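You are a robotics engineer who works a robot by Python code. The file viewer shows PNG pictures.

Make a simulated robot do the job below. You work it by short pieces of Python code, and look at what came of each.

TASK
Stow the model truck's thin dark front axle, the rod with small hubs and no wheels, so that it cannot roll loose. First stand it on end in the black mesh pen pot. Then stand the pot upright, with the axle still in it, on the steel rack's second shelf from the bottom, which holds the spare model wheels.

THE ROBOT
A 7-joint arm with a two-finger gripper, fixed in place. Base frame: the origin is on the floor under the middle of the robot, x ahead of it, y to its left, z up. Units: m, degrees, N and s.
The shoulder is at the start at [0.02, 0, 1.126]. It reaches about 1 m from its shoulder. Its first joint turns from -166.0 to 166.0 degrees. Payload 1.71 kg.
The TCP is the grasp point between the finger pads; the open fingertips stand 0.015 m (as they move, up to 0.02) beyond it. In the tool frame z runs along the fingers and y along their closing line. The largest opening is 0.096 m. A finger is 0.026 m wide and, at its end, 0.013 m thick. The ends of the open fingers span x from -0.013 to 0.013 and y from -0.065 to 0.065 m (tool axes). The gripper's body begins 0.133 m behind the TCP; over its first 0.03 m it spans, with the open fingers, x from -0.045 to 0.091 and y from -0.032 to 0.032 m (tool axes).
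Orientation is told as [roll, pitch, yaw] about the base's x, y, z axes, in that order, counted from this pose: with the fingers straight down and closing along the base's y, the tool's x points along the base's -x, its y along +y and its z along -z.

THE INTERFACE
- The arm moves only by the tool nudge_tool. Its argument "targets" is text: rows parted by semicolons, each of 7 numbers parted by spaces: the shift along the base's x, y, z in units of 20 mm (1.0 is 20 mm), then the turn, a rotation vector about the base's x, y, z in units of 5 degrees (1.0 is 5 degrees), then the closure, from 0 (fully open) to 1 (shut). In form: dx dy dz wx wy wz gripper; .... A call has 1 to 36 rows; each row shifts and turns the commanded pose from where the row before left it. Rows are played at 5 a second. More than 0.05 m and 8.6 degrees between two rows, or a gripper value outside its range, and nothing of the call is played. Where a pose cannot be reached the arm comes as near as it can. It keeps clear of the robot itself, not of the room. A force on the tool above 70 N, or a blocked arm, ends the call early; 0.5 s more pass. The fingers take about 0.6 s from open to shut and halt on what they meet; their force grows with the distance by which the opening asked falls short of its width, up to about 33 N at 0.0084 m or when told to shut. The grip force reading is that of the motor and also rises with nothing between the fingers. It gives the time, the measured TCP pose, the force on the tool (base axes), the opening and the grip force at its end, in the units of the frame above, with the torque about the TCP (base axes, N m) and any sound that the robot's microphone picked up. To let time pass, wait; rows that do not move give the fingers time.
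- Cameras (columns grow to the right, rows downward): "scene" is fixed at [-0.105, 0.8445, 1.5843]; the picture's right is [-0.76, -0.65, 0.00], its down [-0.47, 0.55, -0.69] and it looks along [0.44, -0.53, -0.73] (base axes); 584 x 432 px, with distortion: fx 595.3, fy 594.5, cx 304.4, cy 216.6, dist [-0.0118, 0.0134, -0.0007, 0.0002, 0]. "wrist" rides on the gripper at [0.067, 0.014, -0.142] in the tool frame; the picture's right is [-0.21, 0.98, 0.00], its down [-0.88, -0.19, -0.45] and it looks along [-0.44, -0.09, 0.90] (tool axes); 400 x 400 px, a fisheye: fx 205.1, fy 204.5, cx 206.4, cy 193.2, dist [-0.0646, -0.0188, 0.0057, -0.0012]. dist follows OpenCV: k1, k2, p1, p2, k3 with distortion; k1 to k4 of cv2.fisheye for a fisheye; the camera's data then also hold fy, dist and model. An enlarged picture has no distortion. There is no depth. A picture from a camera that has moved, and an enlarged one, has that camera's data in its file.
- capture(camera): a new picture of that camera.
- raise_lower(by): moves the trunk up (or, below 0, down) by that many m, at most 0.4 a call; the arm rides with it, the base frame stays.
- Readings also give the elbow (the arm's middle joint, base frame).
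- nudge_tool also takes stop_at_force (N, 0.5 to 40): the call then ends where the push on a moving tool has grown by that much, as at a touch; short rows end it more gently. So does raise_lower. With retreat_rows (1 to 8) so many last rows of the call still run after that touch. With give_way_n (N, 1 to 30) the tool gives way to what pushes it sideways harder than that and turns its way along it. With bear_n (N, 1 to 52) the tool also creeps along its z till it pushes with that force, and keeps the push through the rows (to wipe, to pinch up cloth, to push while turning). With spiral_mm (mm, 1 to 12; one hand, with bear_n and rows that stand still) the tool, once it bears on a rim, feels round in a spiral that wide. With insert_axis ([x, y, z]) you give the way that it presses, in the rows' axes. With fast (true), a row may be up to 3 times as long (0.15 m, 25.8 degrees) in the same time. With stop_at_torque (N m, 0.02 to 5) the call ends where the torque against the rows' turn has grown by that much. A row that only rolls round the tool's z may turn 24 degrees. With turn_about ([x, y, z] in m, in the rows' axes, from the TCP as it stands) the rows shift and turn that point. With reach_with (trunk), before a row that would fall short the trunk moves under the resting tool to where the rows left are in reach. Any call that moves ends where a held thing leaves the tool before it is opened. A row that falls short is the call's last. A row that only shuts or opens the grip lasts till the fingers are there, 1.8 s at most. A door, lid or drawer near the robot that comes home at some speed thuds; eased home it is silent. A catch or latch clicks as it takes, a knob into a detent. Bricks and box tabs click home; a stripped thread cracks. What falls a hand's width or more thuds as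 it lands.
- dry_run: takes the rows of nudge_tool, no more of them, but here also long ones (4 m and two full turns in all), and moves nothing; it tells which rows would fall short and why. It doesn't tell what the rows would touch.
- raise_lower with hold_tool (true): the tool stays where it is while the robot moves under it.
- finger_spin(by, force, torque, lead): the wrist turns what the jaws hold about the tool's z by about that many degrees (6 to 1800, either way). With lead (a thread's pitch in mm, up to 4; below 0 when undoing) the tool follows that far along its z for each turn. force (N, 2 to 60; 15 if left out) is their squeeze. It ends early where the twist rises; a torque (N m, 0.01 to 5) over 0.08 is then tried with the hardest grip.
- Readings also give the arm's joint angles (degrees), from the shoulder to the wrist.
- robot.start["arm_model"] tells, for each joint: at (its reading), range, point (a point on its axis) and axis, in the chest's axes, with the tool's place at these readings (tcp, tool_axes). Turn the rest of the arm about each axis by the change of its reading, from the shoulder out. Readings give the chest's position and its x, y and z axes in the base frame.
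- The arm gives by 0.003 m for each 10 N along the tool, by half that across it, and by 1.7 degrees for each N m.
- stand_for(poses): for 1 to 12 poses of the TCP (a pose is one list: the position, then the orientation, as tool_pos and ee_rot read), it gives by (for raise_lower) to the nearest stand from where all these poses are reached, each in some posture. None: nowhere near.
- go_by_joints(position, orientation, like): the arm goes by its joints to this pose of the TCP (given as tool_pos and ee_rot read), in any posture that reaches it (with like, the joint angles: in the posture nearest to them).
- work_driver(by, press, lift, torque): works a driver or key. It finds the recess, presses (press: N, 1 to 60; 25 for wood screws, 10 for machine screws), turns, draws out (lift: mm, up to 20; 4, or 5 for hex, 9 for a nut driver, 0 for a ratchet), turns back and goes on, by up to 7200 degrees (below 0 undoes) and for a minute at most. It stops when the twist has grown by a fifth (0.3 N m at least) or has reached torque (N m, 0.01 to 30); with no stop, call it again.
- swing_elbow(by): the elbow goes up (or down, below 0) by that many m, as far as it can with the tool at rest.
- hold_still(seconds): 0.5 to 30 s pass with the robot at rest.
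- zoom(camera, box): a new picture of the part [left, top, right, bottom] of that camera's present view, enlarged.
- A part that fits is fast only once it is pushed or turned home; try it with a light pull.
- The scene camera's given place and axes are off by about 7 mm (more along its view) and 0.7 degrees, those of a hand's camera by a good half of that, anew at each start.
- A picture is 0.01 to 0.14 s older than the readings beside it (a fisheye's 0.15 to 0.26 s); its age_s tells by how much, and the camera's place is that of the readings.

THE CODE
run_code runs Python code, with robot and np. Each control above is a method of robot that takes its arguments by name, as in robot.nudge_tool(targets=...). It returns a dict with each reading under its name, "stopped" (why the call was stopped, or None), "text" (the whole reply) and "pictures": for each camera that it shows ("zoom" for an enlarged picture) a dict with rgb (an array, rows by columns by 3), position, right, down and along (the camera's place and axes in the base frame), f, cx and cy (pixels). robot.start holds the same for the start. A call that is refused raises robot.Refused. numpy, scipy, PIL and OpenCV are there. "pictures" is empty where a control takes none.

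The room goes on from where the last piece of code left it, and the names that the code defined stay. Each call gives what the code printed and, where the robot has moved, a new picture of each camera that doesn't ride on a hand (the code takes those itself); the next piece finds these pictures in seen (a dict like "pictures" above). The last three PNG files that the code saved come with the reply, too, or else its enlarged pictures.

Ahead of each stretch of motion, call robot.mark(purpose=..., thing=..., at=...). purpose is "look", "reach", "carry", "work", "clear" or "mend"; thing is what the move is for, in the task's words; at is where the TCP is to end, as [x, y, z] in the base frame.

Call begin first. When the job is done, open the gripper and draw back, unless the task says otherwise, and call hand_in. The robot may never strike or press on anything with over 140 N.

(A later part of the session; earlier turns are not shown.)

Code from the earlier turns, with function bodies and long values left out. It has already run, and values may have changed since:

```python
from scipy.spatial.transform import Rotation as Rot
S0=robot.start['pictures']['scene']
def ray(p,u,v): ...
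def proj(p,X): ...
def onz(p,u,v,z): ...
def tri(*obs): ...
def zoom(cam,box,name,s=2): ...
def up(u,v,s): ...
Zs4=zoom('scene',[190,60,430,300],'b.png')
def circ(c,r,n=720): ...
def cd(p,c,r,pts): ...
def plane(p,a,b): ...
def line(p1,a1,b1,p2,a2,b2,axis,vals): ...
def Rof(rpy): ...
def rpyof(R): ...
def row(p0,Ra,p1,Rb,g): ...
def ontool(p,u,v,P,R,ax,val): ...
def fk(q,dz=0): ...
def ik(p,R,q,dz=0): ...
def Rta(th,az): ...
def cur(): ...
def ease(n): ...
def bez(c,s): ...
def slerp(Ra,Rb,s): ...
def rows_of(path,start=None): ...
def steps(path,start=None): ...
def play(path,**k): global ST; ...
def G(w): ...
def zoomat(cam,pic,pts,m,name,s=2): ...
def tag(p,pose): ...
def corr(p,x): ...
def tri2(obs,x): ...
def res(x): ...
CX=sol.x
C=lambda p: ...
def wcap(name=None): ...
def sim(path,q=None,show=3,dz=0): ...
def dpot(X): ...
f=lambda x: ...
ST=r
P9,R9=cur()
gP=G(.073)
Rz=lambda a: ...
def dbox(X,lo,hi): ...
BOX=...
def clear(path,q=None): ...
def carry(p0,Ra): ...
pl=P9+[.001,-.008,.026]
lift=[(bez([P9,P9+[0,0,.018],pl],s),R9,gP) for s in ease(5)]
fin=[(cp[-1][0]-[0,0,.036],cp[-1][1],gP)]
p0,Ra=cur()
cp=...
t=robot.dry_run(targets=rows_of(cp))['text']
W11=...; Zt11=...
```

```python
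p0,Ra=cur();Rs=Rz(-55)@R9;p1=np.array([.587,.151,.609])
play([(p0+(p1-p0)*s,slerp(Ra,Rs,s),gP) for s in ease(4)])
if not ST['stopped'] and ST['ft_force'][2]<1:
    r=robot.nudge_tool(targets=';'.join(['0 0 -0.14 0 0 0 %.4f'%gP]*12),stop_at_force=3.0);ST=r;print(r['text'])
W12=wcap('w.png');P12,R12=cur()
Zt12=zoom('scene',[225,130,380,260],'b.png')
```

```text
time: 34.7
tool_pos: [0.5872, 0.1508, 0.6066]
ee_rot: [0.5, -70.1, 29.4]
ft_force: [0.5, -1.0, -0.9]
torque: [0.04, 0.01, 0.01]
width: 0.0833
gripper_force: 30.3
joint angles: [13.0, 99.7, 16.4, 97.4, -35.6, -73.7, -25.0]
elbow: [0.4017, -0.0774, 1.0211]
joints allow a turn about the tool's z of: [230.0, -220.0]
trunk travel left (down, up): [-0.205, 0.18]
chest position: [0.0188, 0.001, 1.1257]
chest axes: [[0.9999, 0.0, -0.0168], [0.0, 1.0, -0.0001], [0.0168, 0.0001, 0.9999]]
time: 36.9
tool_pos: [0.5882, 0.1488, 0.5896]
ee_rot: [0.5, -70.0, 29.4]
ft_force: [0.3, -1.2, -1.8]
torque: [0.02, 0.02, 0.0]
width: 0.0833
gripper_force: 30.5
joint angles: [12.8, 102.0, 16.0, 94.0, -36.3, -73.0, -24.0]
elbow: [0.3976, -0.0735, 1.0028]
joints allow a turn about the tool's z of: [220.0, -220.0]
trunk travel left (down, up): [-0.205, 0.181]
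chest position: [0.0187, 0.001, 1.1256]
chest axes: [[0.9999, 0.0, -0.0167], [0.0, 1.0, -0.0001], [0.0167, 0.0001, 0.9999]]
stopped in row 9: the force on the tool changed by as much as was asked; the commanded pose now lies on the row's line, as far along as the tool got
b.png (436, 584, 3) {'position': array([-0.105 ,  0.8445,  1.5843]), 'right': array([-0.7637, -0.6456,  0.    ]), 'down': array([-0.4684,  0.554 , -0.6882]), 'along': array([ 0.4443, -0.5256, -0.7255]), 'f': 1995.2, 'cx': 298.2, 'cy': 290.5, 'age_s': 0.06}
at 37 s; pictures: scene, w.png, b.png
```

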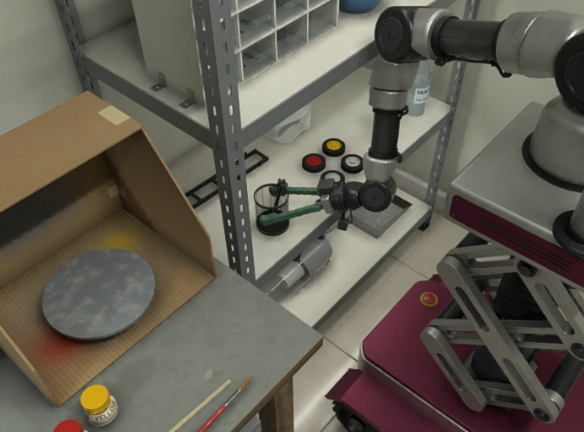

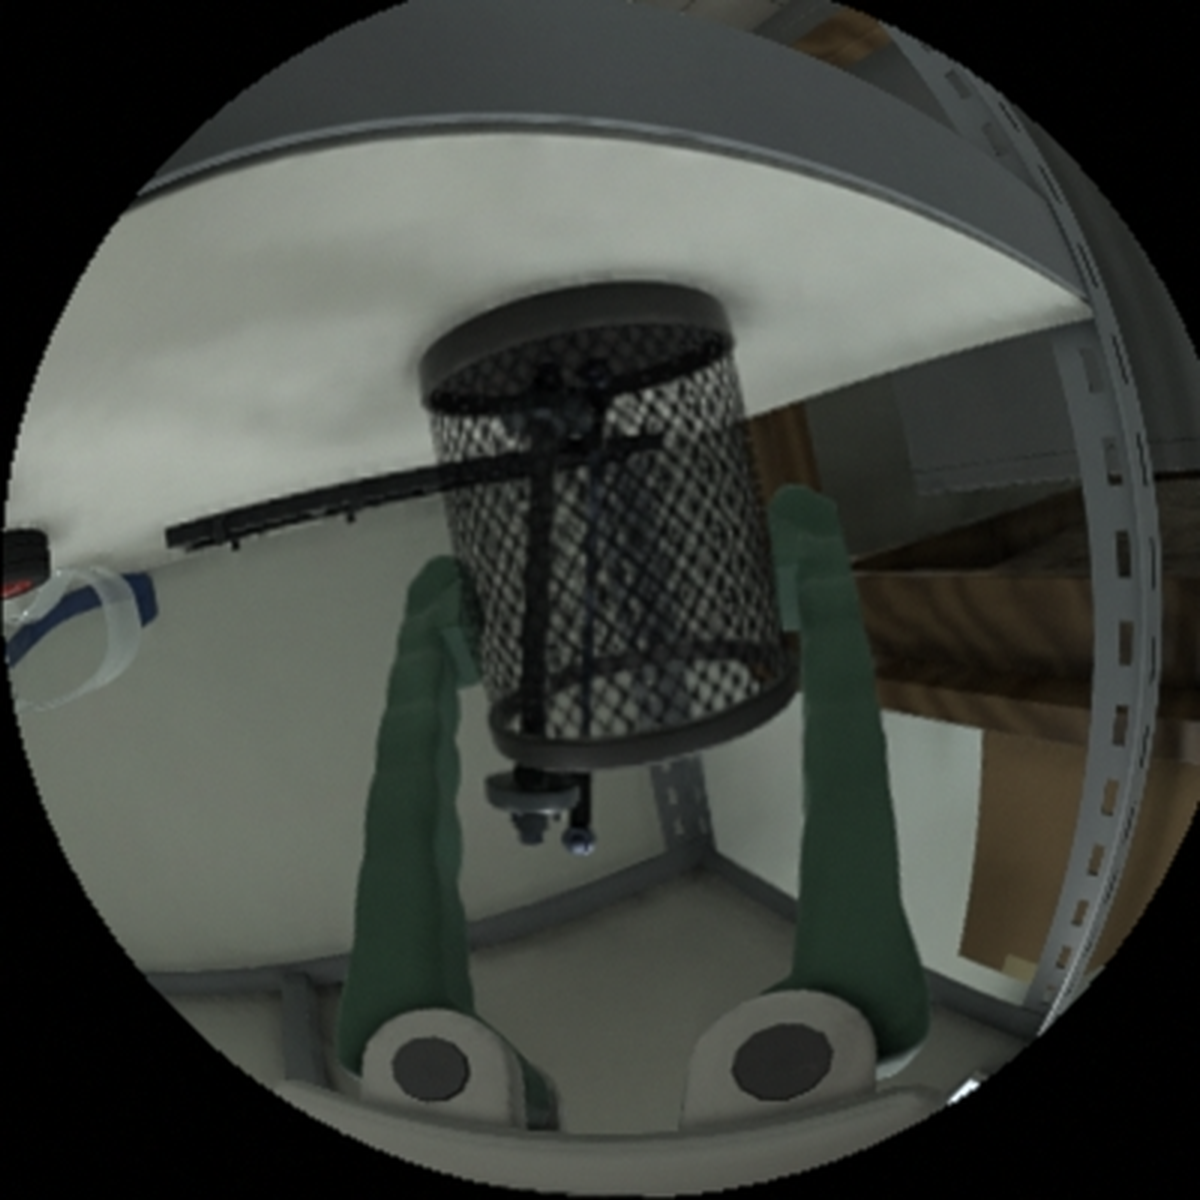

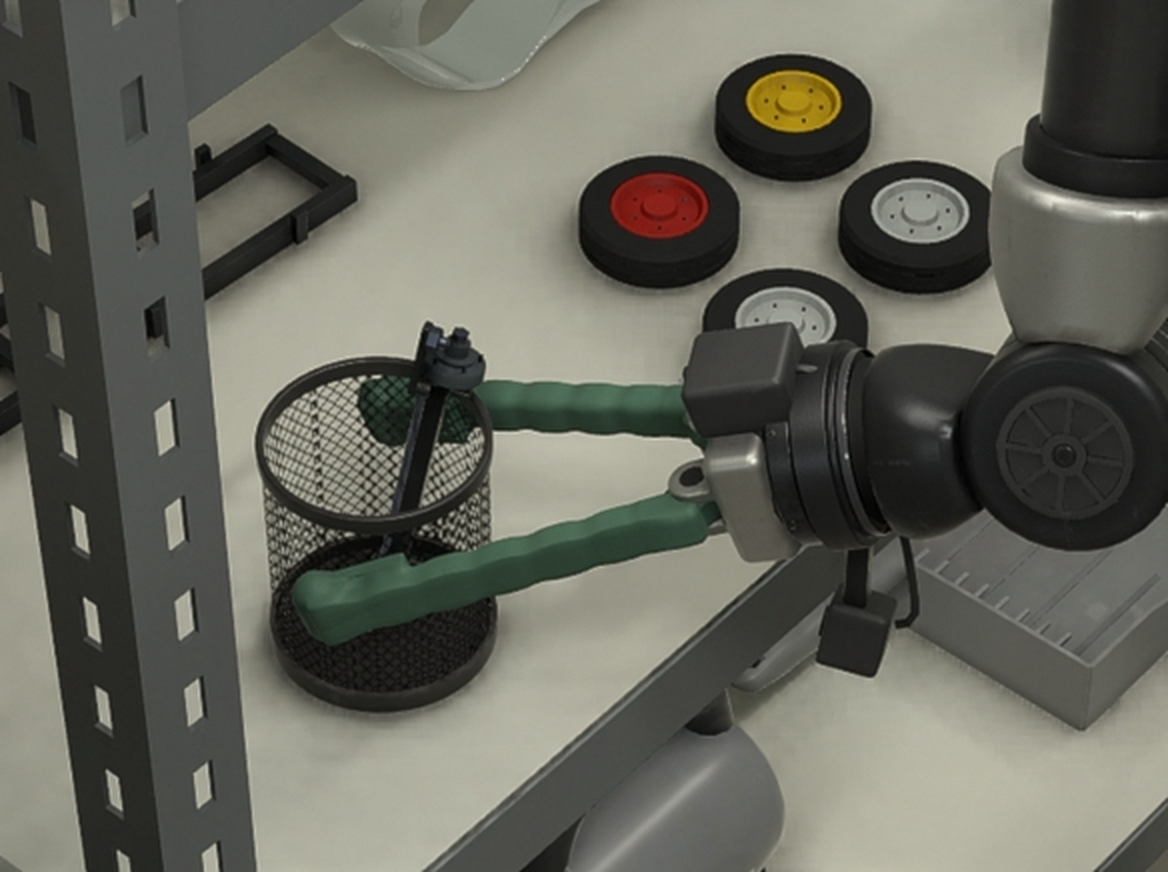

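```python
L=line(C(W12),up(1085,302,3),up(300,152,3),C(W11),up(1030,192,3),up(700,24,3),1,[.28,.15]);print(L,'pot base',P12[2]-(P9[2]-.760))
p0,Ra=cur();zt=Ra[:,2];p1=np.array([.445,.07,.67]);Re=Rta(45,30)
path=[(p0,Ra,0)]+[(bez([p0,p0-.09*zt,p1],s),slerp(Ra,Re,s**1.5),0) for s in ease(12)]
print({k:v for k,v in clear(path).items() if k[0]!='pot'})
t=robot.dry_run(targets=rows_of(path))['text'];print(steps(path),t)
if abs(L[1][2]-(P12[2]-(P9[2]-.760)))<.006 and t.startswith('every'):
    robot.mark(purpose='clear',thing='the black mesh pen pot',at=[float(v) for v in p1])
    play(path)
    W13=wcap('w.png')
    Zt13=zoom('scene',[225,130,380,260],'b.png')
```

```text
angle 16.187942536503808
[array([0.5043, 0.28  , 0.5229]), array([0.506 , 0.15  , 0.5214])] pot base 0.5247
0 [0.588 0.149 0.59 ] [ 12. 103.  16.  91. -36. -70. -22.] elbow [ 0.398 -0.071  1.002] wrist [0.379 0.028 0.678]
4 [0.55  0.127 0.607] [ 15.  99.  14. 102. -36. -73. -25.] elbow [ 0.401 -0.09   1.028] wrist [0.346 0.01  0.709]
8 [0.481 0.089 0.646] [ 16.  88.  11. 121. -29. -71. -29.] elbow [ 0.409 -0.107  1.105] wrist [ 0.301 -0.014  0.796]
12 [0.445 0.07  0.67 ] [ 16.  80.   9. 130. -24. -66. -30.] elbow [ 0.409 -0.103  1.158] wrist [ 0.288 -0.021  0.852]
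{('elbow', 'sh3'): 0.04, ('cam', 'sh2'): 0.045, ('f', 'sh2'): 0.041, ('fore', 'sh3'): 0.046, ('wrist', 'lift'): 0.038, ('wrist', 'plat'): 0.058}
(np.float64(0.022609317194466533), np.float64(3.6202150833893834)) every row is in reach
time: 40.1
tool_pos: [0.4429, 0.0716, 0.672]
ee_rot: [-0.1, -44.9, 30.2]
ft_force: [1.5, 0.5, 0.3]
torque: [0.04, 0.01, 0.01]
width: 0.0961
gripper_force: 0.1
joint angles: [15.4, 80.1, 8.9, 133.5, -24.0, -69.5, -31.0]
elbow: [0.4094, -0.1015, 1.1585]
joints allow a turn about the tool's z of: [300.0, -230.0]
trunk travel left (down, up): [-0.205, 0.181]
chest position: [0.0186, 0.0009, 1.1257]
chest axes: [[0.9999, 0.0, -0.0166], [0.0, 1.0, 0.0], [0.0166, 0.0, 0.9999]]
b.png (436, 584, 3) {'position': array([-0.105 ,  0.8445,  1.5843]), 'right': array([-0.7637, -0.6456,  0.    ]), 'down': array([-0.4684,  0.554 , -0.6882]), 'along': array([ 0.4443, -0.5256, -0.7255]), 'f': 1995.2, 'cx': 298.2, 'cy': 290.5, 'age_s': 0.078}
at 40 s; pictures: scene, w.png, b.png
```

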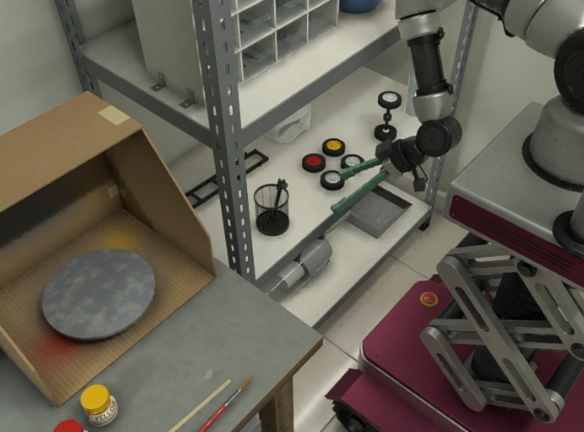

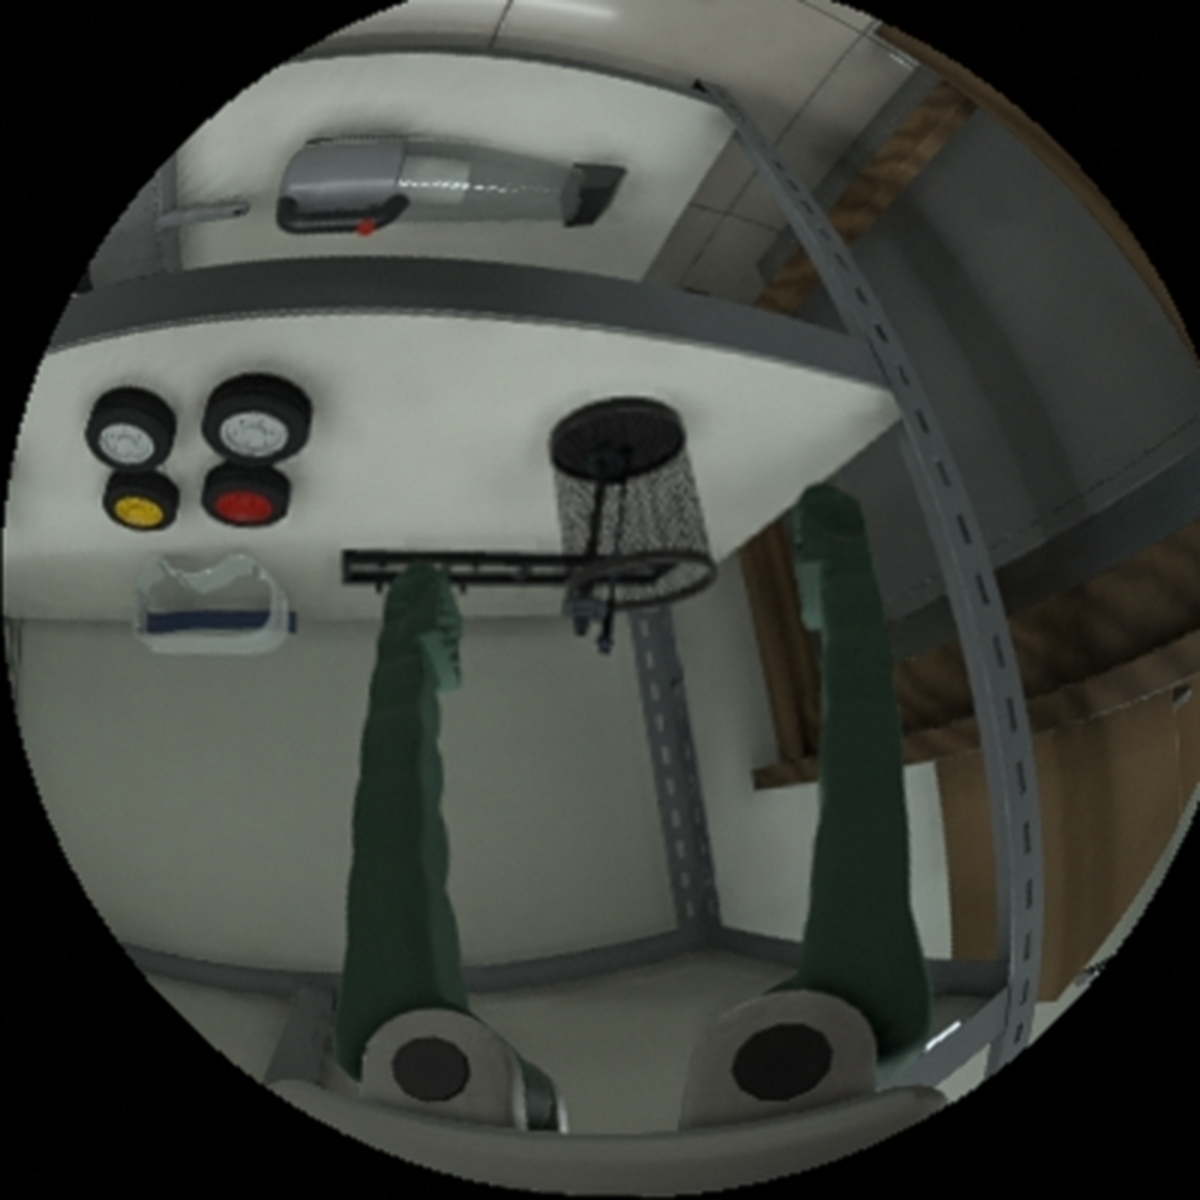

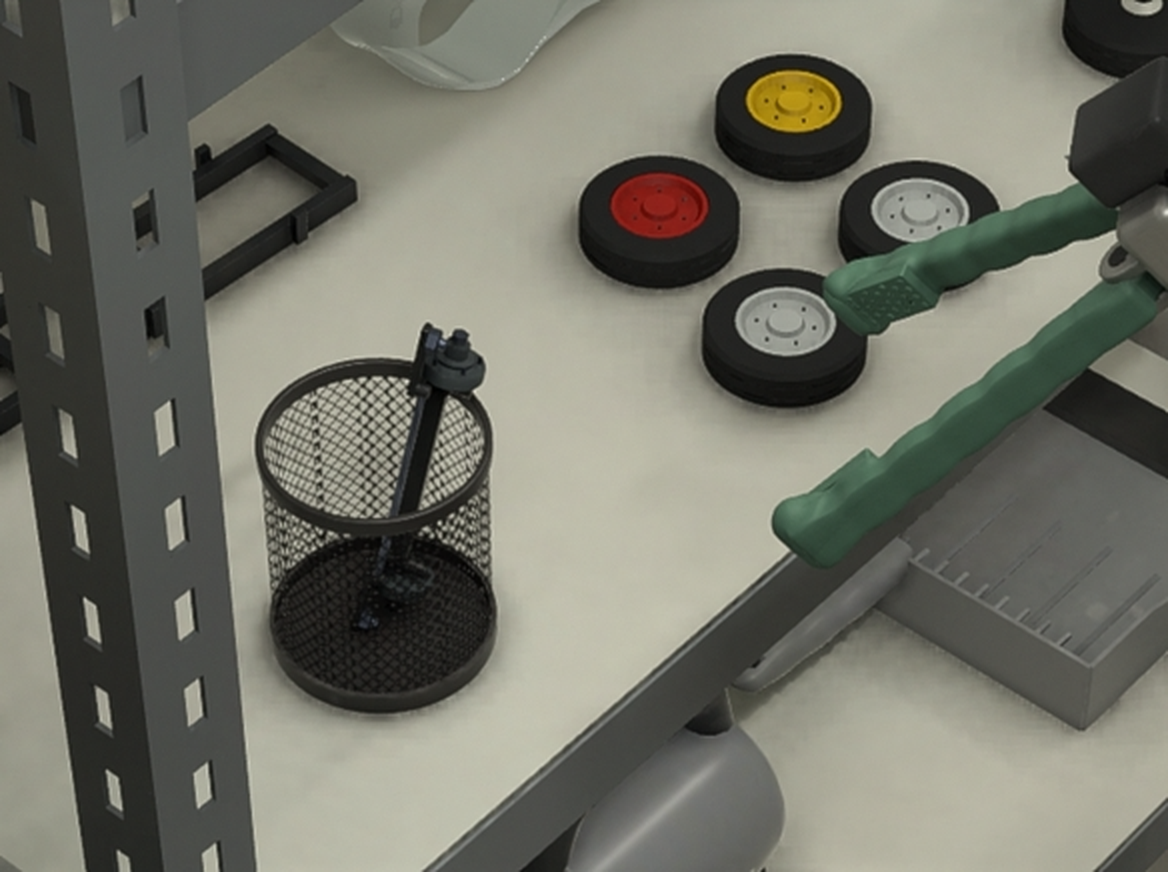

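Request:
hand_in()

```text
Handed in.
```

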